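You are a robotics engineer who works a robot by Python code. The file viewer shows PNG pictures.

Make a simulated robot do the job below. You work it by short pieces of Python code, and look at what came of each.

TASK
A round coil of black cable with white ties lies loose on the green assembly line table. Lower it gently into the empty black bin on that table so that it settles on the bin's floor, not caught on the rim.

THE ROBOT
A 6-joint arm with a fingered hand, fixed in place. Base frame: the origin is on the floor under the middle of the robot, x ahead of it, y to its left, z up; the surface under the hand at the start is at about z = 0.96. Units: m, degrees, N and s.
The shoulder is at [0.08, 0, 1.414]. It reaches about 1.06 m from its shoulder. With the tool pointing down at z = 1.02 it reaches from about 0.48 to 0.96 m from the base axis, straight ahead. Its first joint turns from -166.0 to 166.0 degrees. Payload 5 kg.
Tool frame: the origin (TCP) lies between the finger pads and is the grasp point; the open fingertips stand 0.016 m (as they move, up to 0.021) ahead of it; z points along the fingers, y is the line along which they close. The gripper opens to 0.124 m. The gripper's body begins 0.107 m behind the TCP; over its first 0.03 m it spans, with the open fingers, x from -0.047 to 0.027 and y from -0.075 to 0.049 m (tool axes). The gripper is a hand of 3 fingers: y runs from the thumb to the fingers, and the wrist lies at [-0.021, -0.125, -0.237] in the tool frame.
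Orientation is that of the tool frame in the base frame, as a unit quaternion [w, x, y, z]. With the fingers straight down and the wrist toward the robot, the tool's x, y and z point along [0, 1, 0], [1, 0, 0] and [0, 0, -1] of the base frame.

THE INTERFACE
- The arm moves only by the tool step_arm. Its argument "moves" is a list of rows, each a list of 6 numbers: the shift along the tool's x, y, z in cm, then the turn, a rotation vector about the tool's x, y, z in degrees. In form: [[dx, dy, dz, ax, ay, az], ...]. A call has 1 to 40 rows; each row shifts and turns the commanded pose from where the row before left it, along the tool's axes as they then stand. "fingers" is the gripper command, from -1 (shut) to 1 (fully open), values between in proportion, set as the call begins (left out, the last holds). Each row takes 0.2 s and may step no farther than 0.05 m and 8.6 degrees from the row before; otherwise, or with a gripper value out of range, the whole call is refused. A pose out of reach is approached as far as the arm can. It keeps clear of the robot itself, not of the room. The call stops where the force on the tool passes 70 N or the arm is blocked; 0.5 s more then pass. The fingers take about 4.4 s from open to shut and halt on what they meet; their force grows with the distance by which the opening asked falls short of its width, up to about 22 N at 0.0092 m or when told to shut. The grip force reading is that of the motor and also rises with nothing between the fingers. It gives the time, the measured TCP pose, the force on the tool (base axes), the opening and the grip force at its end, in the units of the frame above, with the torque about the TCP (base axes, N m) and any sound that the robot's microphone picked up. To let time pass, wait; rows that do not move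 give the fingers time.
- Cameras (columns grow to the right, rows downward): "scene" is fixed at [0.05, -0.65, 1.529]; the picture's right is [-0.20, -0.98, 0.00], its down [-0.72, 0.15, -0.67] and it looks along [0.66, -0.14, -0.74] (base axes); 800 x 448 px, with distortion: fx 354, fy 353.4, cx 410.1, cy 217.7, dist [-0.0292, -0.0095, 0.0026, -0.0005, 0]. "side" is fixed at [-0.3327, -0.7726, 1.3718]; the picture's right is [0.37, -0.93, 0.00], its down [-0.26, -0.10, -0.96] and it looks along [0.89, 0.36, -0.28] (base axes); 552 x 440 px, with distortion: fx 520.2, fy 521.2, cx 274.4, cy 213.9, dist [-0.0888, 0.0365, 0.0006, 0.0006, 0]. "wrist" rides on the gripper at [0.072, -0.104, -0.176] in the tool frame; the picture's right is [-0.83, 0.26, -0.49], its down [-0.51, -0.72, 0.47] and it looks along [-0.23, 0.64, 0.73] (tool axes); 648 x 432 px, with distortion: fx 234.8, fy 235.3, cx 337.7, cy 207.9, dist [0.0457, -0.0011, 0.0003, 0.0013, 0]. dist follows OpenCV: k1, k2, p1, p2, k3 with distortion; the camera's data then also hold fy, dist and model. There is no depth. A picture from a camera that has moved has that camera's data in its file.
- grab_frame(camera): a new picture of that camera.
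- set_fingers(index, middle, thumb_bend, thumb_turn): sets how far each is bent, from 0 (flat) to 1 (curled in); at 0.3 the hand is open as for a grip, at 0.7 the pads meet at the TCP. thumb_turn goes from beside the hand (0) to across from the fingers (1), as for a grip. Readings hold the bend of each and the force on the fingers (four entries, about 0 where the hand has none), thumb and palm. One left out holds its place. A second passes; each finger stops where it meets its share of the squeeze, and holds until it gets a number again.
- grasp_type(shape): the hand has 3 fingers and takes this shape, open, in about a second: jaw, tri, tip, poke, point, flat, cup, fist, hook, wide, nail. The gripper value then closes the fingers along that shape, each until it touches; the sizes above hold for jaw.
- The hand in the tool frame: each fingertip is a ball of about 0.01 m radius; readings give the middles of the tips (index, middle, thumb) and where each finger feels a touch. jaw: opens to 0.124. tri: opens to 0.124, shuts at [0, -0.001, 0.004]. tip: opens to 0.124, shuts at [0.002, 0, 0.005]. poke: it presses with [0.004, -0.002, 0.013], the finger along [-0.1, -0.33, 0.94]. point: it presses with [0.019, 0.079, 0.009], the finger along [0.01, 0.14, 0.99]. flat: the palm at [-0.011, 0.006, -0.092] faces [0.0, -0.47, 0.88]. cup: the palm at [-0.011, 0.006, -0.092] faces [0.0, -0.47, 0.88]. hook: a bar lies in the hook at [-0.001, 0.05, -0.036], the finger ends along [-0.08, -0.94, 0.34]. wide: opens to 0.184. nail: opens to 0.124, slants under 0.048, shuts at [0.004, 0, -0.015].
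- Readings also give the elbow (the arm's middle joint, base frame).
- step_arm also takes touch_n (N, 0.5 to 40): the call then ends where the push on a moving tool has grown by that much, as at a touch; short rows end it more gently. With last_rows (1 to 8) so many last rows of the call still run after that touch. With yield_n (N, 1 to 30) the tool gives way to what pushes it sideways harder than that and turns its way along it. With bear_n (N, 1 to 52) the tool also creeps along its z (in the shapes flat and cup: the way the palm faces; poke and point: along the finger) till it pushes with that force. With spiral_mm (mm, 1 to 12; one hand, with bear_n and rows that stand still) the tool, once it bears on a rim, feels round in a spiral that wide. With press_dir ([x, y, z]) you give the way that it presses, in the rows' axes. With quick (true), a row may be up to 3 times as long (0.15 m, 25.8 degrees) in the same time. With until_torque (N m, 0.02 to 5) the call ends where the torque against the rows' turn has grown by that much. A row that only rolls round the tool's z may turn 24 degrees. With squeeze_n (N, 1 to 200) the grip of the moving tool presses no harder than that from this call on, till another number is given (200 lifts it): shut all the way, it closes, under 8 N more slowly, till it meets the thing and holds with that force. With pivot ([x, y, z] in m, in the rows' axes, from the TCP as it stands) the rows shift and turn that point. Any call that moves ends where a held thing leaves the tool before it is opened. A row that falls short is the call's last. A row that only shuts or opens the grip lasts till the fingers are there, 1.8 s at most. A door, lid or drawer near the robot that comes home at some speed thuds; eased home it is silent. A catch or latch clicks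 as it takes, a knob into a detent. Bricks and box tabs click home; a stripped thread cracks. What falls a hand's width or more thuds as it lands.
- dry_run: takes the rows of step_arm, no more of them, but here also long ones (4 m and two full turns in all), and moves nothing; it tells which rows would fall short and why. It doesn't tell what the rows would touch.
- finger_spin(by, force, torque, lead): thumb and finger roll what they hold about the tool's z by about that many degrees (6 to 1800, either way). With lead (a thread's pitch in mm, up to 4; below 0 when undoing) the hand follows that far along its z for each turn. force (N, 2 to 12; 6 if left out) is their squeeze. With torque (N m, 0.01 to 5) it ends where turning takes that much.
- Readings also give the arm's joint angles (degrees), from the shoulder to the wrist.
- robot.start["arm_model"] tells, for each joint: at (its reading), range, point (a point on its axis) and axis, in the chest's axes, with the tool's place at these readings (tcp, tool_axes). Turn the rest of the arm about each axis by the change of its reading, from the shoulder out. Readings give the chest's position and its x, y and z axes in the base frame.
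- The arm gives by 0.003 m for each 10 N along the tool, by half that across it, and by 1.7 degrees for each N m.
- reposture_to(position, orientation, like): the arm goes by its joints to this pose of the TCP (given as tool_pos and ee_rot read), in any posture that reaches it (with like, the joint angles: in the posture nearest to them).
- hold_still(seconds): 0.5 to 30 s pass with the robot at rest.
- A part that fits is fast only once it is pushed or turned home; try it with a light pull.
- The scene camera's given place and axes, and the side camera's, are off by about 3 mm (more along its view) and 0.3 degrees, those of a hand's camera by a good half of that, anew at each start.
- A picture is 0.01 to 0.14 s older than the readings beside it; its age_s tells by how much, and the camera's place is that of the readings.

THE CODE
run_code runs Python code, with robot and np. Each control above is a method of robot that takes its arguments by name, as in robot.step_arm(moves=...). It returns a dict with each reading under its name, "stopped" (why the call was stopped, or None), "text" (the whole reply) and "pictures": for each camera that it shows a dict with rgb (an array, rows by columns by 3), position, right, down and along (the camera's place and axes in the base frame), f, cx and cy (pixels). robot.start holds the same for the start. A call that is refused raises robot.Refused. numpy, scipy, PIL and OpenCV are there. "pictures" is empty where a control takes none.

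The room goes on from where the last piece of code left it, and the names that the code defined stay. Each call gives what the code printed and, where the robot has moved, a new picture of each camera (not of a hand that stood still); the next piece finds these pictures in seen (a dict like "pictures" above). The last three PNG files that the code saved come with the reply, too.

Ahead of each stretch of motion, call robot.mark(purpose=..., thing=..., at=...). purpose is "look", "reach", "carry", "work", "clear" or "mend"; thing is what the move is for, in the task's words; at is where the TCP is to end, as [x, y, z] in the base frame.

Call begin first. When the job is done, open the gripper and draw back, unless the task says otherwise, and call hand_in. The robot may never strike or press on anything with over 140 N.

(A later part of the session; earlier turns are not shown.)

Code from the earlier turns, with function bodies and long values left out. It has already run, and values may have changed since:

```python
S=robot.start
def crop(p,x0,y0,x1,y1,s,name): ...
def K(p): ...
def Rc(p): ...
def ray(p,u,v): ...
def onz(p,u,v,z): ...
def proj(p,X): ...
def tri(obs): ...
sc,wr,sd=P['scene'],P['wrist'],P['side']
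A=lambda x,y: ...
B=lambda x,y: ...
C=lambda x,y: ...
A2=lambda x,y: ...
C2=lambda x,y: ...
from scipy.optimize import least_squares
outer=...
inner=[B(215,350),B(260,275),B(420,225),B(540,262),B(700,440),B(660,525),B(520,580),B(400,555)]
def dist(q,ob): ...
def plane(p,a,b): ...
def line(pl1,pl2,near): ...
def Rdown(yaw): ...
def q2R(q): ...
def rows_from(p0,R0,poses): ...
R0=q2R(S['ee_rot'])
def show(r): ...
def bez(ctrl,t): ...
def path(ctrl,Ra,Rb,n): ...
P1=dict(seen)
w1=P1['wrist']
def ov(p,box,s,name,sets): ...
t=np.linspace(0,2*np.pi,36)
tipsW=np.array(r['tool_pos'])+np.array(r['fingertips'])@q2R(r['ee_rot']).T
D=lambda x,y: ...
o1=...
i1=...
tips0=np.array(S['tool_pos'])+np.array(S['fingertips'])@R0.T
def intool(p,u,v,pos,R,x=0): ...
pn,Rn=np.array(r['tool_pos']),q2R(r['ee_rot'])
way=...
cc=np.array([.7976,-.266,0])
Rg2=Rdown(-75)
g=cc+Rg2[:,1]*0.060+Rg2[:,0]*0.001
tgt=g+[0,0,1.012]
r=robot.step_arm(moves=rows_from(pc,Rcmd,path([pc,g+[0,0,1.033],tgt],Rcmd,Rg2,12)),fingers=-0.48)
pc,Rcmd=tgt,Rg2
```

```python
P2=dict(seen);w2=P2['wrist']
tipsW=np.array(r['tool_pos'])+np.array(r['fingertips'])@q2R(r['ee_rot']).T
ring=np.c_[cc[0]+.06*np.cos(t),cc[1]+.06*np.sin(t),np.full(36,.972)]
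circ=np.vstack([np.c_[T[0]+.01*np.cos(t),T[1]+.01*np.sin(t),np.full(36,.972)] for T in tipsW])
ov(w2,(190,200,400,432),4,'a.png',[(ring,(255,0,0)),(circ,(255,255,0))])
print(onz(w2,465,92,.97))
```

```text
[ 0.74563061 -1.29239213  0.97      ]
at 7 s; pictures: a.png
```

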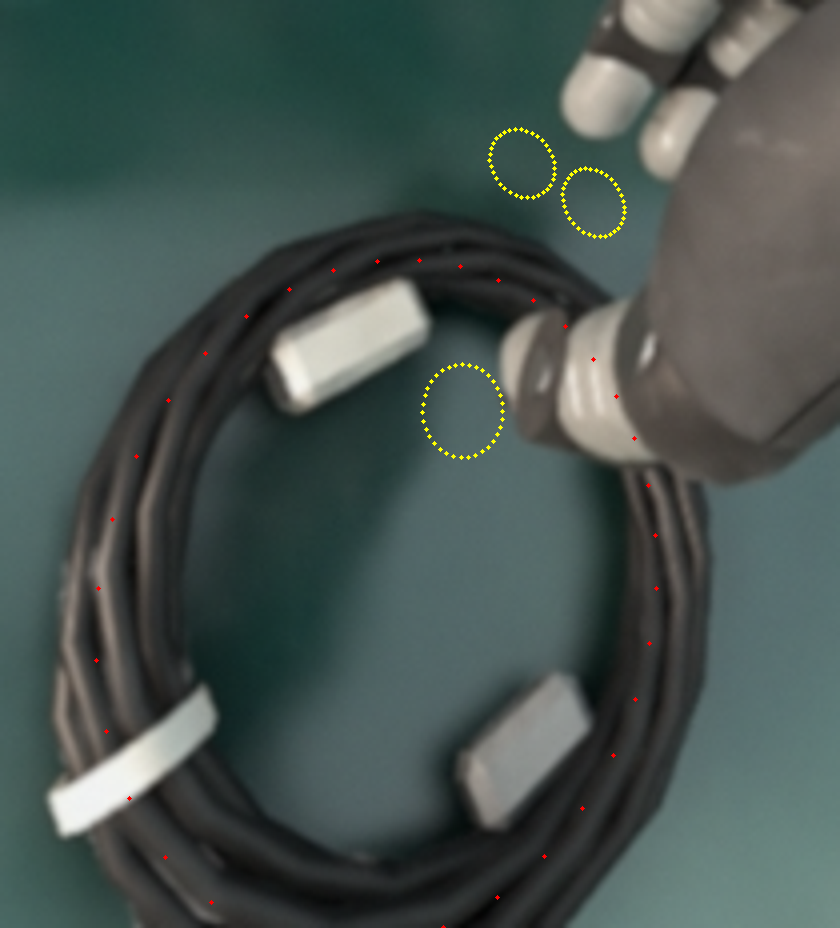

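```python
rows=[[0,0.02,.5,0,0,0]]*5+[[0,0,.3,0,0,0]]+[[0,0,.15,0,0,0]]*7
r=robot.step_arm(moves=rows,touch_n=2.5);print(r['text'])
```

```text
time: 10.1
tool_pos: [0.8138, -0.3261, 0.9761]
ee_rot: [0.0, 0.991, 0.132, -0.001]
ft_force: [-0.3, -0.4, 0.5]
torque: [-0.01, -0.02, 0.01]
opening: 0.0482
finger_force: 0.0
shape: wide
bend: [0.55, 0.55, 0.54, 1.0]
finger forces: [0.2, 0.0, 0.0, 0.1, 0.6, 0.1]
fingertips: [[0.0089, 0.034, 0.0051], [-0.0155, 0.033, 0.0051], [-0.0006, -0.0353, 0.0026]]
touch: [-, -, [0.0049, -0.0383, 0.016]]
joint angles: [17.2, 50.4, 0.0, 51.1, -31.1, -81.2, 57.0]
elbow: [0.4094, -0.1018, 1.1807]
joints allow a turn about the tool's z of: [20.0, -100.0]
chest position: [0.0004, -0.0009, 1.4133]
chest axes: [[1.0, 0.0, 0.0], [0.0, 1.0, 0.0], [0.0, 0.0, 1.0]]
stopped in row 13: the force on the tool changed by as much as was asked; the commanded pose now lies on the row's line, as far along as the tool got
at 10 s; pictures: scene, wrist, side
```

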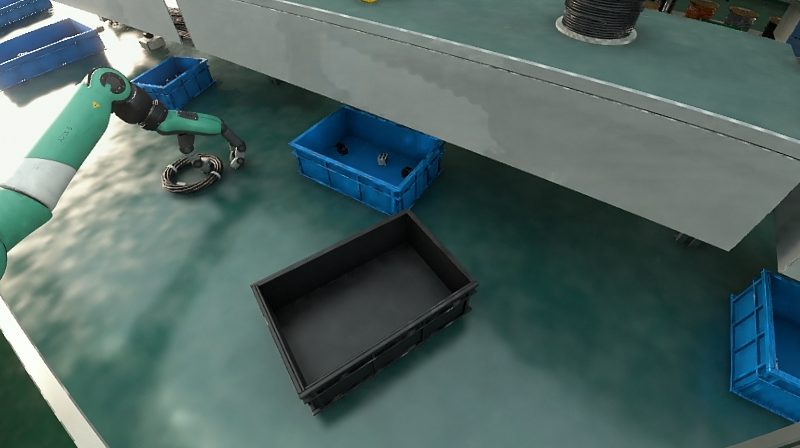

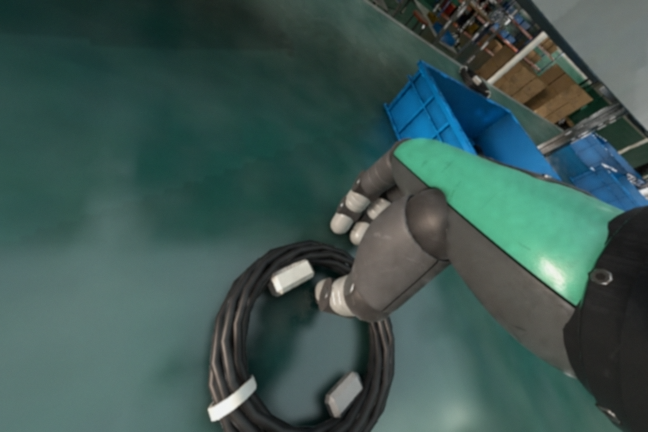

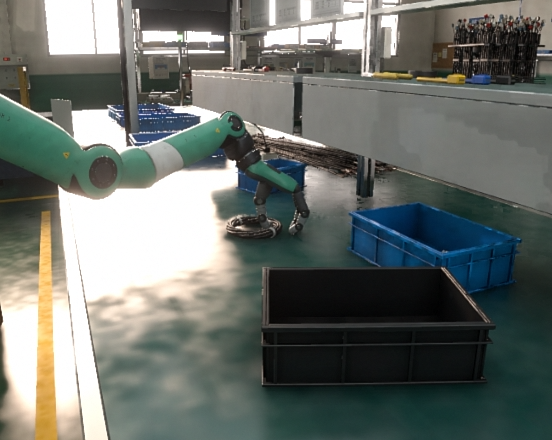

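```python
r=robot.step_arm(moves=[[0,0,-.07,0,0,0]]+[[0]*6]*7,fingers=-1,squeeze_n=18);print(r['text'])
```

```text
time: 13.9
tool_pos: [0.8133, -0.3259, 0.9765]
ee_rot: [0.001, 0.991, 0.132, -0.001]
ft_force: [0.8, -0.3, -0.1]
mean force: [0.08, -0.04, 0.1]
torque: [-0.03, 0.01, 0.02]
opening: 0.0162
finger_force: 18.4
shape: wide
bend: [0.69, 0.67, 0.61, 1.0]
finger forces: [10.7, 5.8, 0.1, 0.1, 16.6, 0.0]
fingertips: [[0.0075, 0.0123, 0.0048], [-0.0145, 0.0154, 0.0049], [-0.0004, -0.024, 0.0026]]
touch: [[0.0078, 0.0045, 0.0056], [-0.0162, 0.0085, 0.005], [0.0009, -0.0162, 0.0026]]
joint angles: [17.2, 50.2, 0.0, 51.4, -31.2, -81.3, 56.9]
elbow: [0.4105, -0.1022, 1.1793]
joints allow a turn about the tool's z of: [20.0, -100.0]
chest position: [0.0005, -0.001, 1.4133]
chest axes: [[1.0, 0.0, -0.0001], [0.0, 1.0, 0.0], [0.0001, 0.0, 1.0]]
at 14 s; pictures: scene, wrist, side
```

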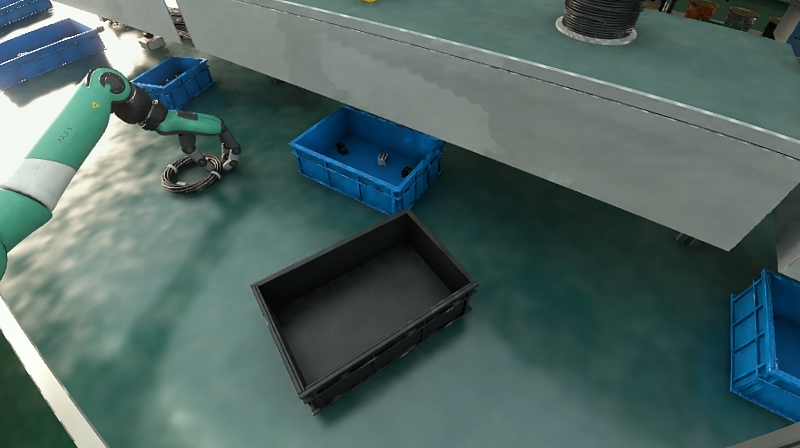

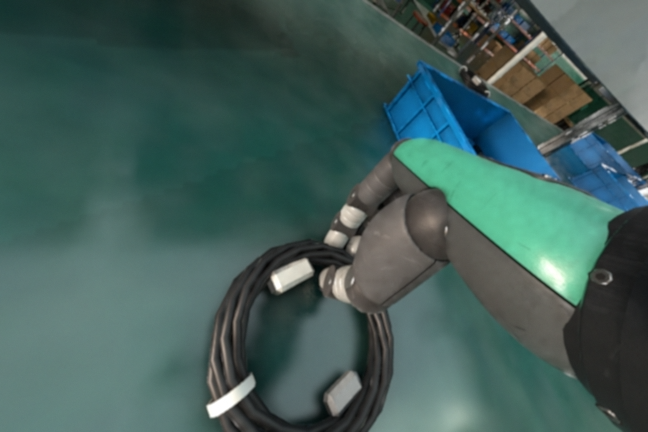

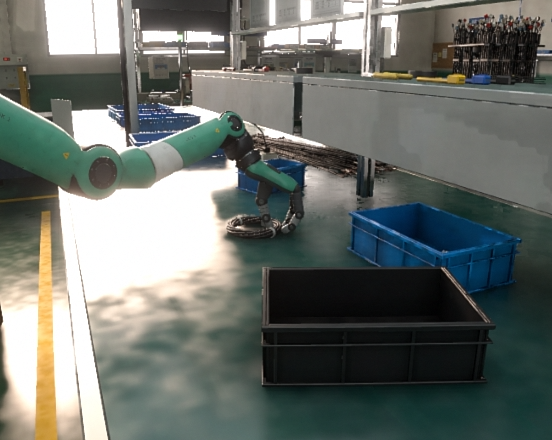

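```python
P3=dict(seen)
binc=np.array([.352,-.640,0]);Rb=Rdown(-67.7)
place=binc+Rb[:,1]*0.045
robot.mark(purpose='carry',thing='coil of black cable',at=[float(place[0]),float(place[1]),0.982])
r=robot.step_arm(moves=[[0,0,-d,0,0,0] for d in (.3,.7,1.2,1.6,1.8,1.5,.9)]);print(r['text'])
```

```text
time: 15.8
tool_pos: [0.8138, -0.3256, 1.0567]
ee_rot: [0.002, 0.991, 0.132, -0.001]
ft_force: [-0.3, 0.1, -0.9]
torque: [-0.07, 0.0, 0.01]
opening: 0.0159
finger_force: 17.8
shape: wide
bend: [0.69, 0.67, 0.61, 1.0]
finger forces: [10.9, 5.8, 0.0, 0.0, 16.6, 0.1]
fingertips: [[0.0075, 0.0123, 0.0048], [-0.0145, 0.0154, 0.0049], [-0.0004, -0.024, 0.0026]]
touch: [[0.0083, 0.0044, 0.0055], [-0.0154, 0.0069, 0.0048], [0.0011, -0.015, 0.0024]]
joint angles: [17.1, 53.1, 0.0, 58.4, -30.9, -89.7, 51.8]
elbow: [0.4198, -0.1044, 1.1958]
joints allow a turn about the tool's z of: [30.0, -110.0]
chest position: [0.0006, -0.001, 1.4133]
chest axes: [[1.0, 0.0, -0.0001], [0.0, 1.0, 0.0001], [0.0001, -0.0001, 1.0]]
at 16 s; pictures: scene, wrist, side
```

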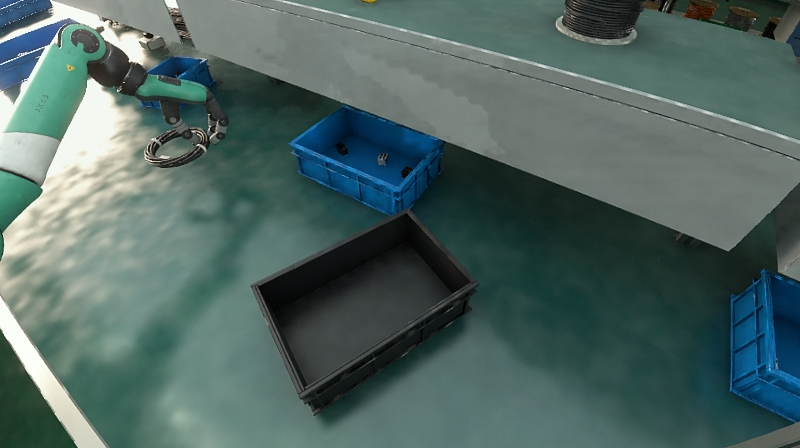

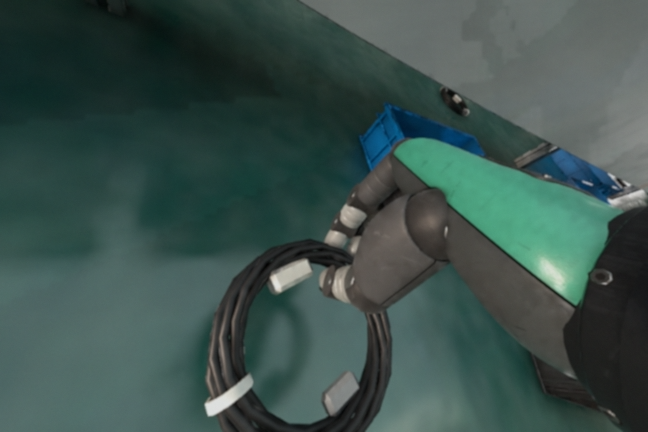

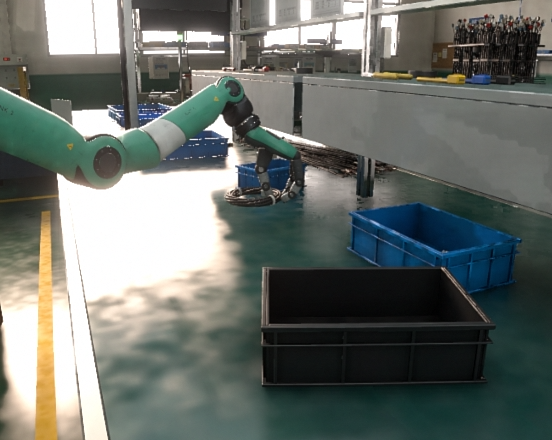

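```python
pc=np.array(r['tool_pos']);Rcmd=Rg2
place=binc+Rb[:,1]*0.042
tgt=place+[0,0,1.10]
pp=path([pc,[.80,-.33,1.17],[place[0]+.02,place[1]+.04,1.19],tgt],Rcmd,Rb,22)
print(np.array([p for p,_ in pp]).round(3))
rows=rows_from(pc,Rcmd,pp)
d=robot.dry_run(moves=rows)['text'];print(d)
if 'every row is in reach' in d:
    r=robot.step_arm(moves=rows);print(r['text']);pc,Rcmd=tgt,Rb
```

```text
[[ 0.813 -0.326  1.06 ]
 [ 0.81  -0.328  1.07 ]
 [ 0.802 -0.333  1.084]
 [ 0.788 -0.343  1.098]
 [ 0.768 -0.357  1.111]
 [ 0.745 -0.374  1.122]
 [ 0.718 -0.394  1.132]
 [ 0.688 -0.416  1.14 ]
 [ 0.657 -0.44   1.147]
 [ 0.625 -0.465  1.152]
 [ 0.592 -0.49   1.155]
 [ 0.559 -0.516  1.156]
 [ 0.526 -0.541  1.156]
 [ 0.495 -0.566  1.154]
 [ 0.466 -0.589  1.151]
 [ 0.44  -0.611  1.146]
 [ 0.416 -0.631  1.139]
 [ 0.397 -0.648  1.131]
 [ 0.382 -0.662  1.121]
 [ 0.373 -0.672  1.111]
 [ 0.369 -0.677  1.103]
 [ 0.368 -0.679  1.1  ]]
every row is in reach
fingertips at the last pose, as now bent (base frame): [[0.38, -0.687, 1.096], [0.36, -0.698, 1.096], [0.359, -0.657, 1.098]]
time: 20.6
tool_pos: [0.3676, -0.6795, 1.1017]
ee_rot: [0.0, 0.981, 0.193, -0.001]
ft_force: [-0.3, -0.1, -1.0]
torque: [-0.07, -0.04, -0.03]
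opening: 0.0154
finger_force: 18.1
shape: wide
bend: [0.69, 0.67, 0.61, 1.0]
finger forces: [11.7, 5.2, 0.0, 0.0, 17.0, 0.0]
fingertips: [[0.0075, 0.0123, 0.0048], [-0.0159, 0.0146, 0.0045], [-0.0004, -0.024, 0.0026]]
touch: [[0.0077, 0.0049, 0.0055], [-0.0165, 0.0068, 0.0046], [0.0008, -0.0154, 0.0028]]
joint angles: [68.9, 41.8, 0.0, 88.5, 0.6, -93.3, -1.0]
elbow: [0.1891, -0.2855, 1.1303]
joints allow a turn about the tool's z of: [90.0, -90.0]
chest position: [0.0004, -0.0011, 1.4133]
chest axes: [[1.0, 0.0, 0.0], [0.0, 1.0, 0.0001], [0.0, -0.0001, 1.0]]
at 21 s; pictures: scene, wrist, side
```

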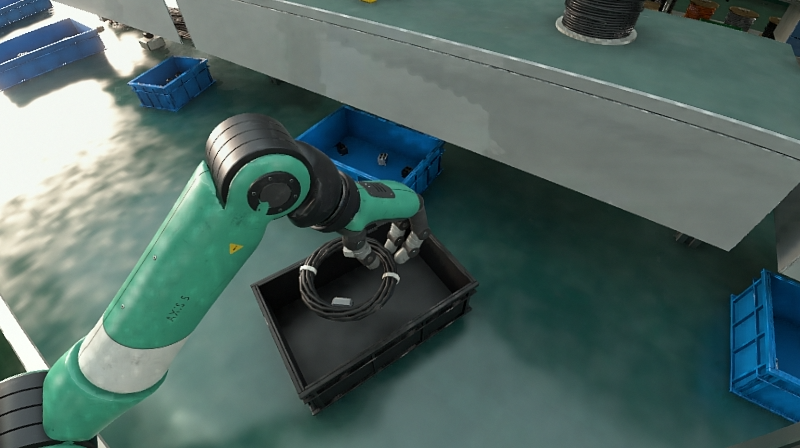

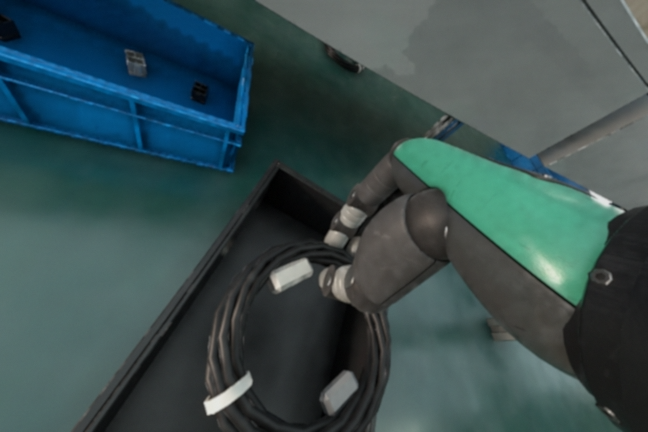

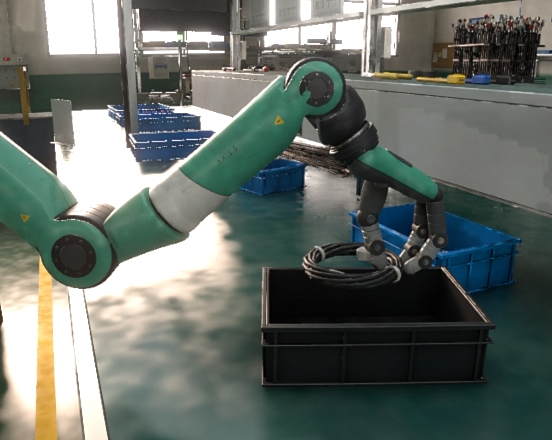

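```python
P4=dict(seen)
pn,Rn=np.array(r['tool_pos']),q2R(r['ee_rot'])
ringT=np.c_[-.001+.06*np.cos(t),-.063+.06*np.sin(t),0.004+(.06-.06*np.sin(t))*np.sin(np.radians(3))]
ringW=pn+ringT@Rn.T
inn=np.array([[0.3811,-0.4788,1.052],[0.4855,-0.7324,1.052],[0.3216,-0.8031,1.052],[0.2183,-0.5505,1.052]])
edge=np.vstack([np.linspace(inn[i-1],inn[i],25) for i in range(4)])
ov(P4['wrist'],(60,140,420,432),3,'a.png',[(ringW,(255,0,0)),(edge,(255,255,0))])
ov(P4['scene'],(235,195,495,430),4,'b.png',[(ringW,(255,0,0)),(edge,(255,255,0))])
ov(P4['side'],(245,200,510,400),4,'c.png',[(ringW,(255,0,0)),(edge,(255,255,0))])
print(((inn-pn)@Rn).round(4))
for uv in [(279,169),(200,280),(105,428)]: print(((onz(P4['wrist'],*uv,1.05)-pn)@Rn).round(4))
```

```text
[[ 0.0886 -0.1806  0.0496]
 [ 0.0892  0.0936  0.0495]
 [-0.0893  0.097   0.0498]
 [-0.0892 -0.1759  0.0499]]
[0.0899 0.0989 0.0515]
[ 0.0909 -0.0503  0.0515]
[ 0.0858 -0.1367  0.0516]
at 21 s; pictures: a.png, b.png, c.png
```

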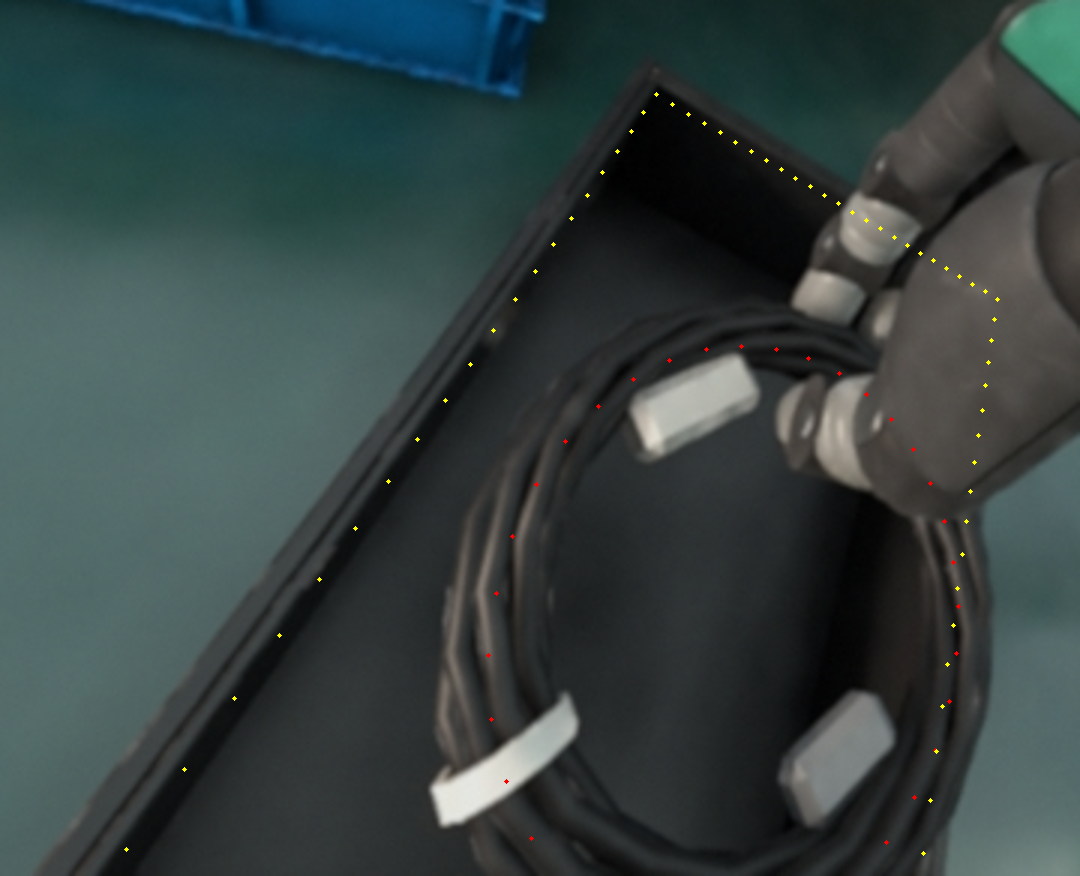

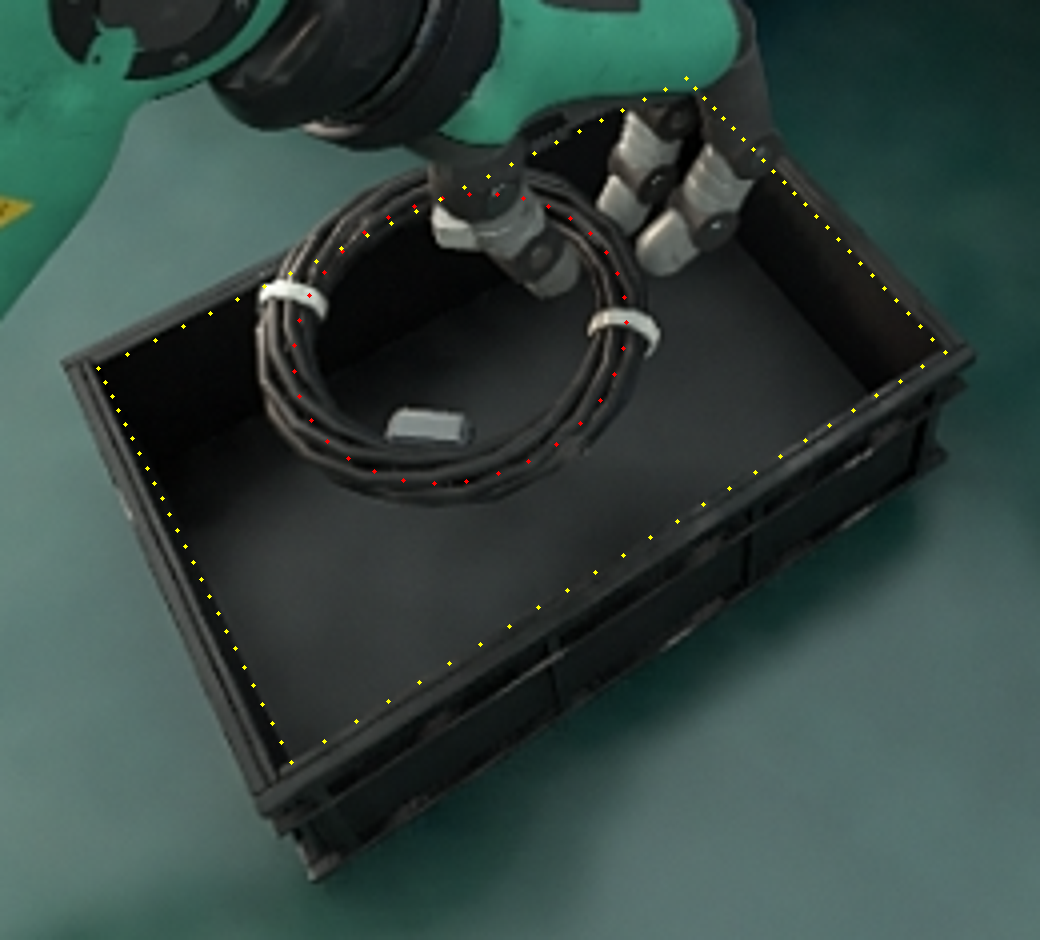

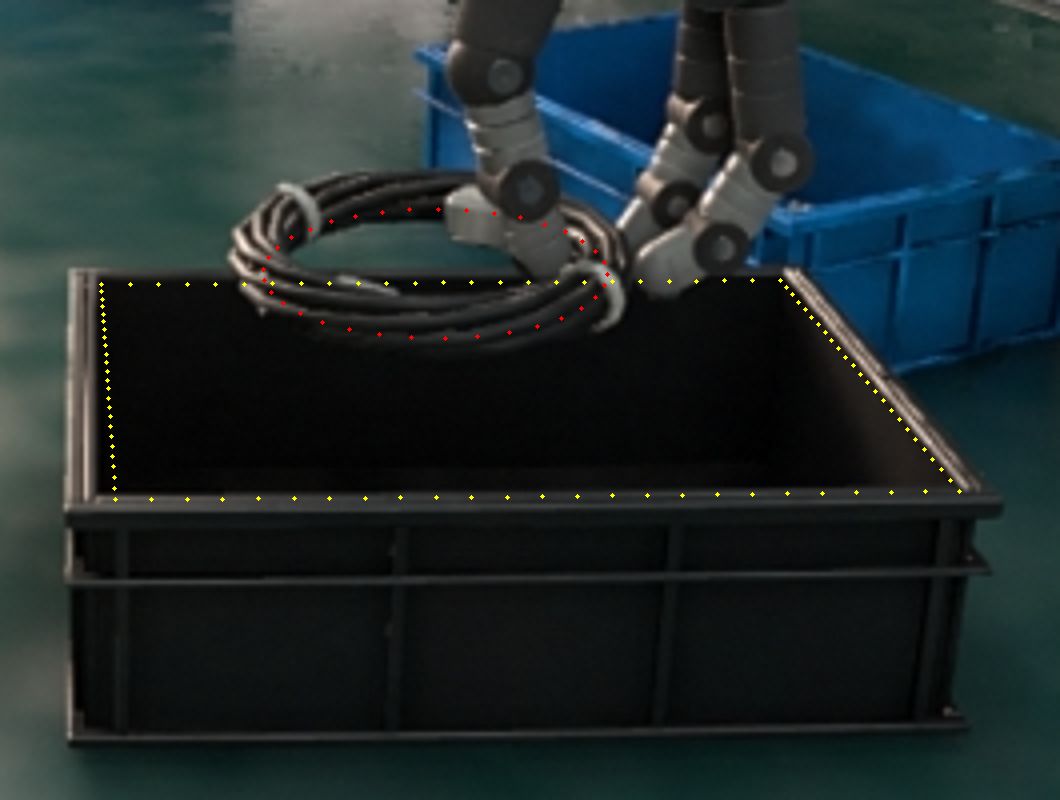

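```python
rows=[[0.02,0,d,0,0,0] for d in (.4,.9,1.3,1.5,1.5,1.5,1.3,1.0,.7)]
r=robot.step_arm(moves=rows);print(r['tool_pos'],r['ft_force'],r['stopped'])
if r['stopped'] is None and r['ft_force'][2]<1.0:
    r=robot.step_arm(moves=[[0,0,d,0,0,0] for d in (.45,.4,.3,.2,.2,.15,.15,.15,.15,.15)],touch_n=2.5);print(r['text'])
```

```text
[0.3704, -0.6777, 1.0001] [-0.7, 1.1, -1.6] None
time: 25.3
tool_pos: [0.3685, -0.6786, 0.9797]
ee_rot: [-0.001, 0.981, 0.193, -0.002]
ft_force: [-0.2, 0.6, -0.4]
torque: [-0.09, -0.03, 0.0]
opening: 0.0147
finger_force: 18.0
shape: wide
bend: [0.68, 0.67, 0.61, 1.0]
finger forces: [10.3, 6.1, 0.0, 0.0, 16.6, 0.0]
fingertips: [[0.0095, 0.0119, 0.0049], [-0.0159, 0.0146, 0.0045], [0.0007, -0.0238, 0.0032]]
touch: [[0.0088, 0.0052, 0.0045], [-0.0167, 0.0076, 0.0057], [0.0004, -0.0162, 0.0028]]
joint angles: [68.7, 34.1, 0.0, 82.1, 0.5, -79.2, -1.0]
elbow: [0.178, -0.2458, 1.0926]
joints allow a turn about the tool's z of: [100.0, -80.0]
chest position: [0.0004, -0.001, 1.4133]
chest axes: [[1.0, 0.0, 0.0], [0.0, 1.0, 0.0], [0.0, 0.0, 1.0]]
stopped in row 10: the force on the tool changed by as much as was asked; the commanded pose now lies on the row's line, as far along as the tool got
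at 25 s; pictures: scene, wrist, side
```

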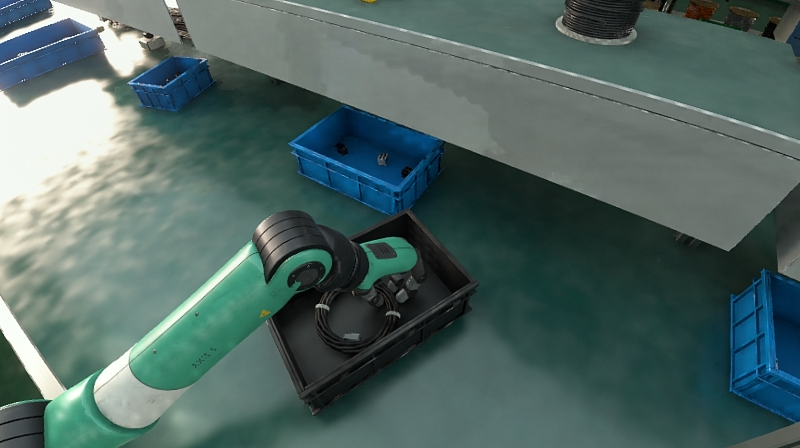

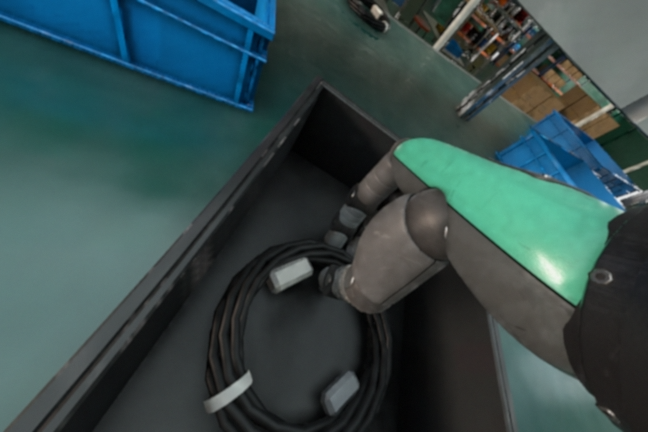

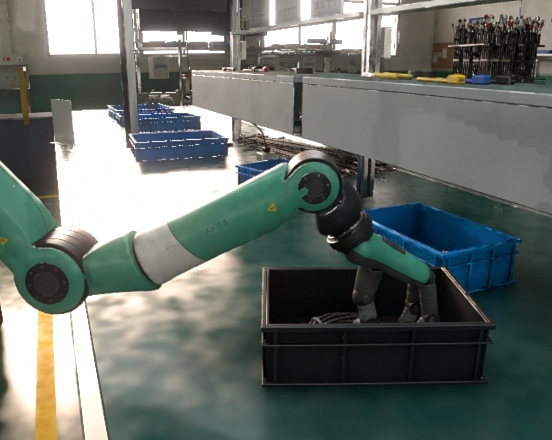

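```python
pn=np.array(r['tool_pos'])
robot.mark(purpose='clear',thing='coil of black cable',at=[float(pn[0]),float(pn[1]),1.16])
r=robot.step_arm(moves=[[0]*6],fingers=-0.5);print(r['text'])
if r['opening']>0.038 and max(r['finger forces'])<2:
    r=robot.step_arm(moves=[[0,0,-d,0,0,0] for d in (.4,1.0,1.7,2.4,2.9,3.0,2.8,2.1,1.2,.5)]);print(r['text'])
```

```text
time: 26.7
tool_pos: [0.3685, -0.6786, 0.9797]
ee_rot: [-0.001, 0.981, 0.193, -0.002]
ft_force: [-0.8, -0.7, -0.7]
mean force: [-0.07, 0.06, -0.02]
torque: [0.0, -0.04, -0.01]
opening: 0.0451
finger_force: 0.0
shape: wide
bend: [0.55, 0.55, 0.55, 1.0]
finger forces: [0.1, 0.1, 0.0, 0.1, 0.0, 0.1]
fingertips: [[0.0078, 0.0335, 0.0048], [-0.0147, 0.0329, 0.0054], [0.0002, -0.0352, 0.0039]]
joint angles: [68.7, 34.1, 0.0, 82.0, 0.5, -79.3, -1.0]
elbow: [0.1773, -0.2484, 1.0938]
joints allow a turn about the tool's z of: [100.0, -80.0]
chest position: [0.0004, -0.001, 1.4133]
chest axes: [[1.0, 0.0, 0.0], [0.0, 1.0, 0.0001], [0.0, -0.0001, 1.0]]
time: 29.1
tool_pos: [0.3703, -0.6776, 1.16]
ee_rot: [-0.001, 0.981, 0.193, -0.002]
ft_force: [-0.2, -0.4, -0.1]
torque: [0.03, 0.03, -0.02]
opening: 0.0455
finger_force: 0.0
shape: wide
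bend: [0.55, 0.55, 0.55, 1.0]
finger forces: [0.0, 0.0, 0.0, 0.0, 0.0, 0.1]
fingertips: [[0.0078, 0.0335, 0.0048], [-0.0147, 0.0329, 0.0054], [-0.0001, -0.0341, 0.0041]]
joint angles: [68.6, 46.9, 0.0, 89.6, 0.4, -99.6, -0.8]
elbow: [0.1987, -0.3069, 1.1598]
joints allow a turn about the tool's z of: [70.0, -100.0]
chest position: [0.0004, -0.001, 1.4133]
chest axes: [[1.0, 0.0, 0.0], [0.0, 1.0, 0.0001], [0.0, -0.0001, 1.0]]
at 29 s; pictures: scene, wrist, side
```

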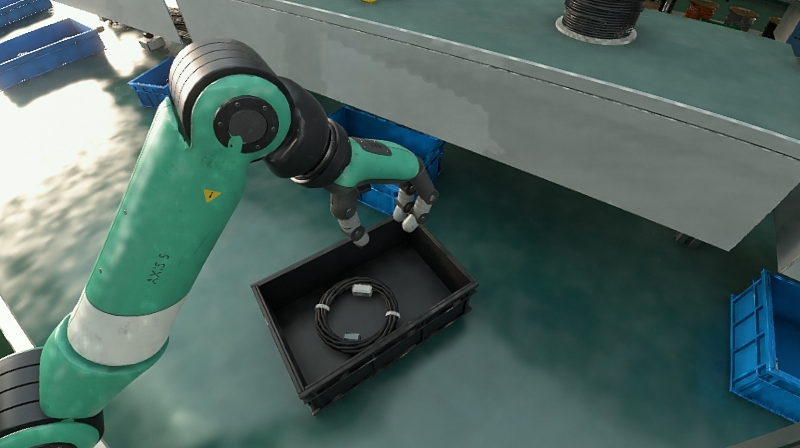

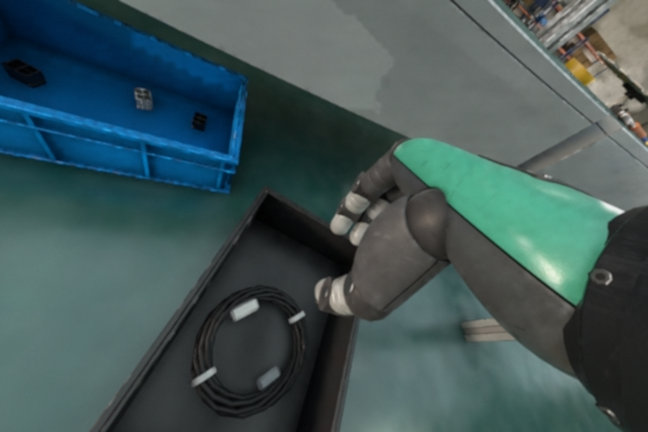

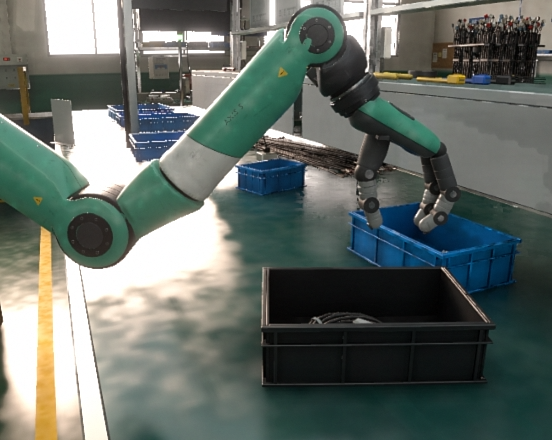

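Request:
hand_in()

```text
Handed in.
```

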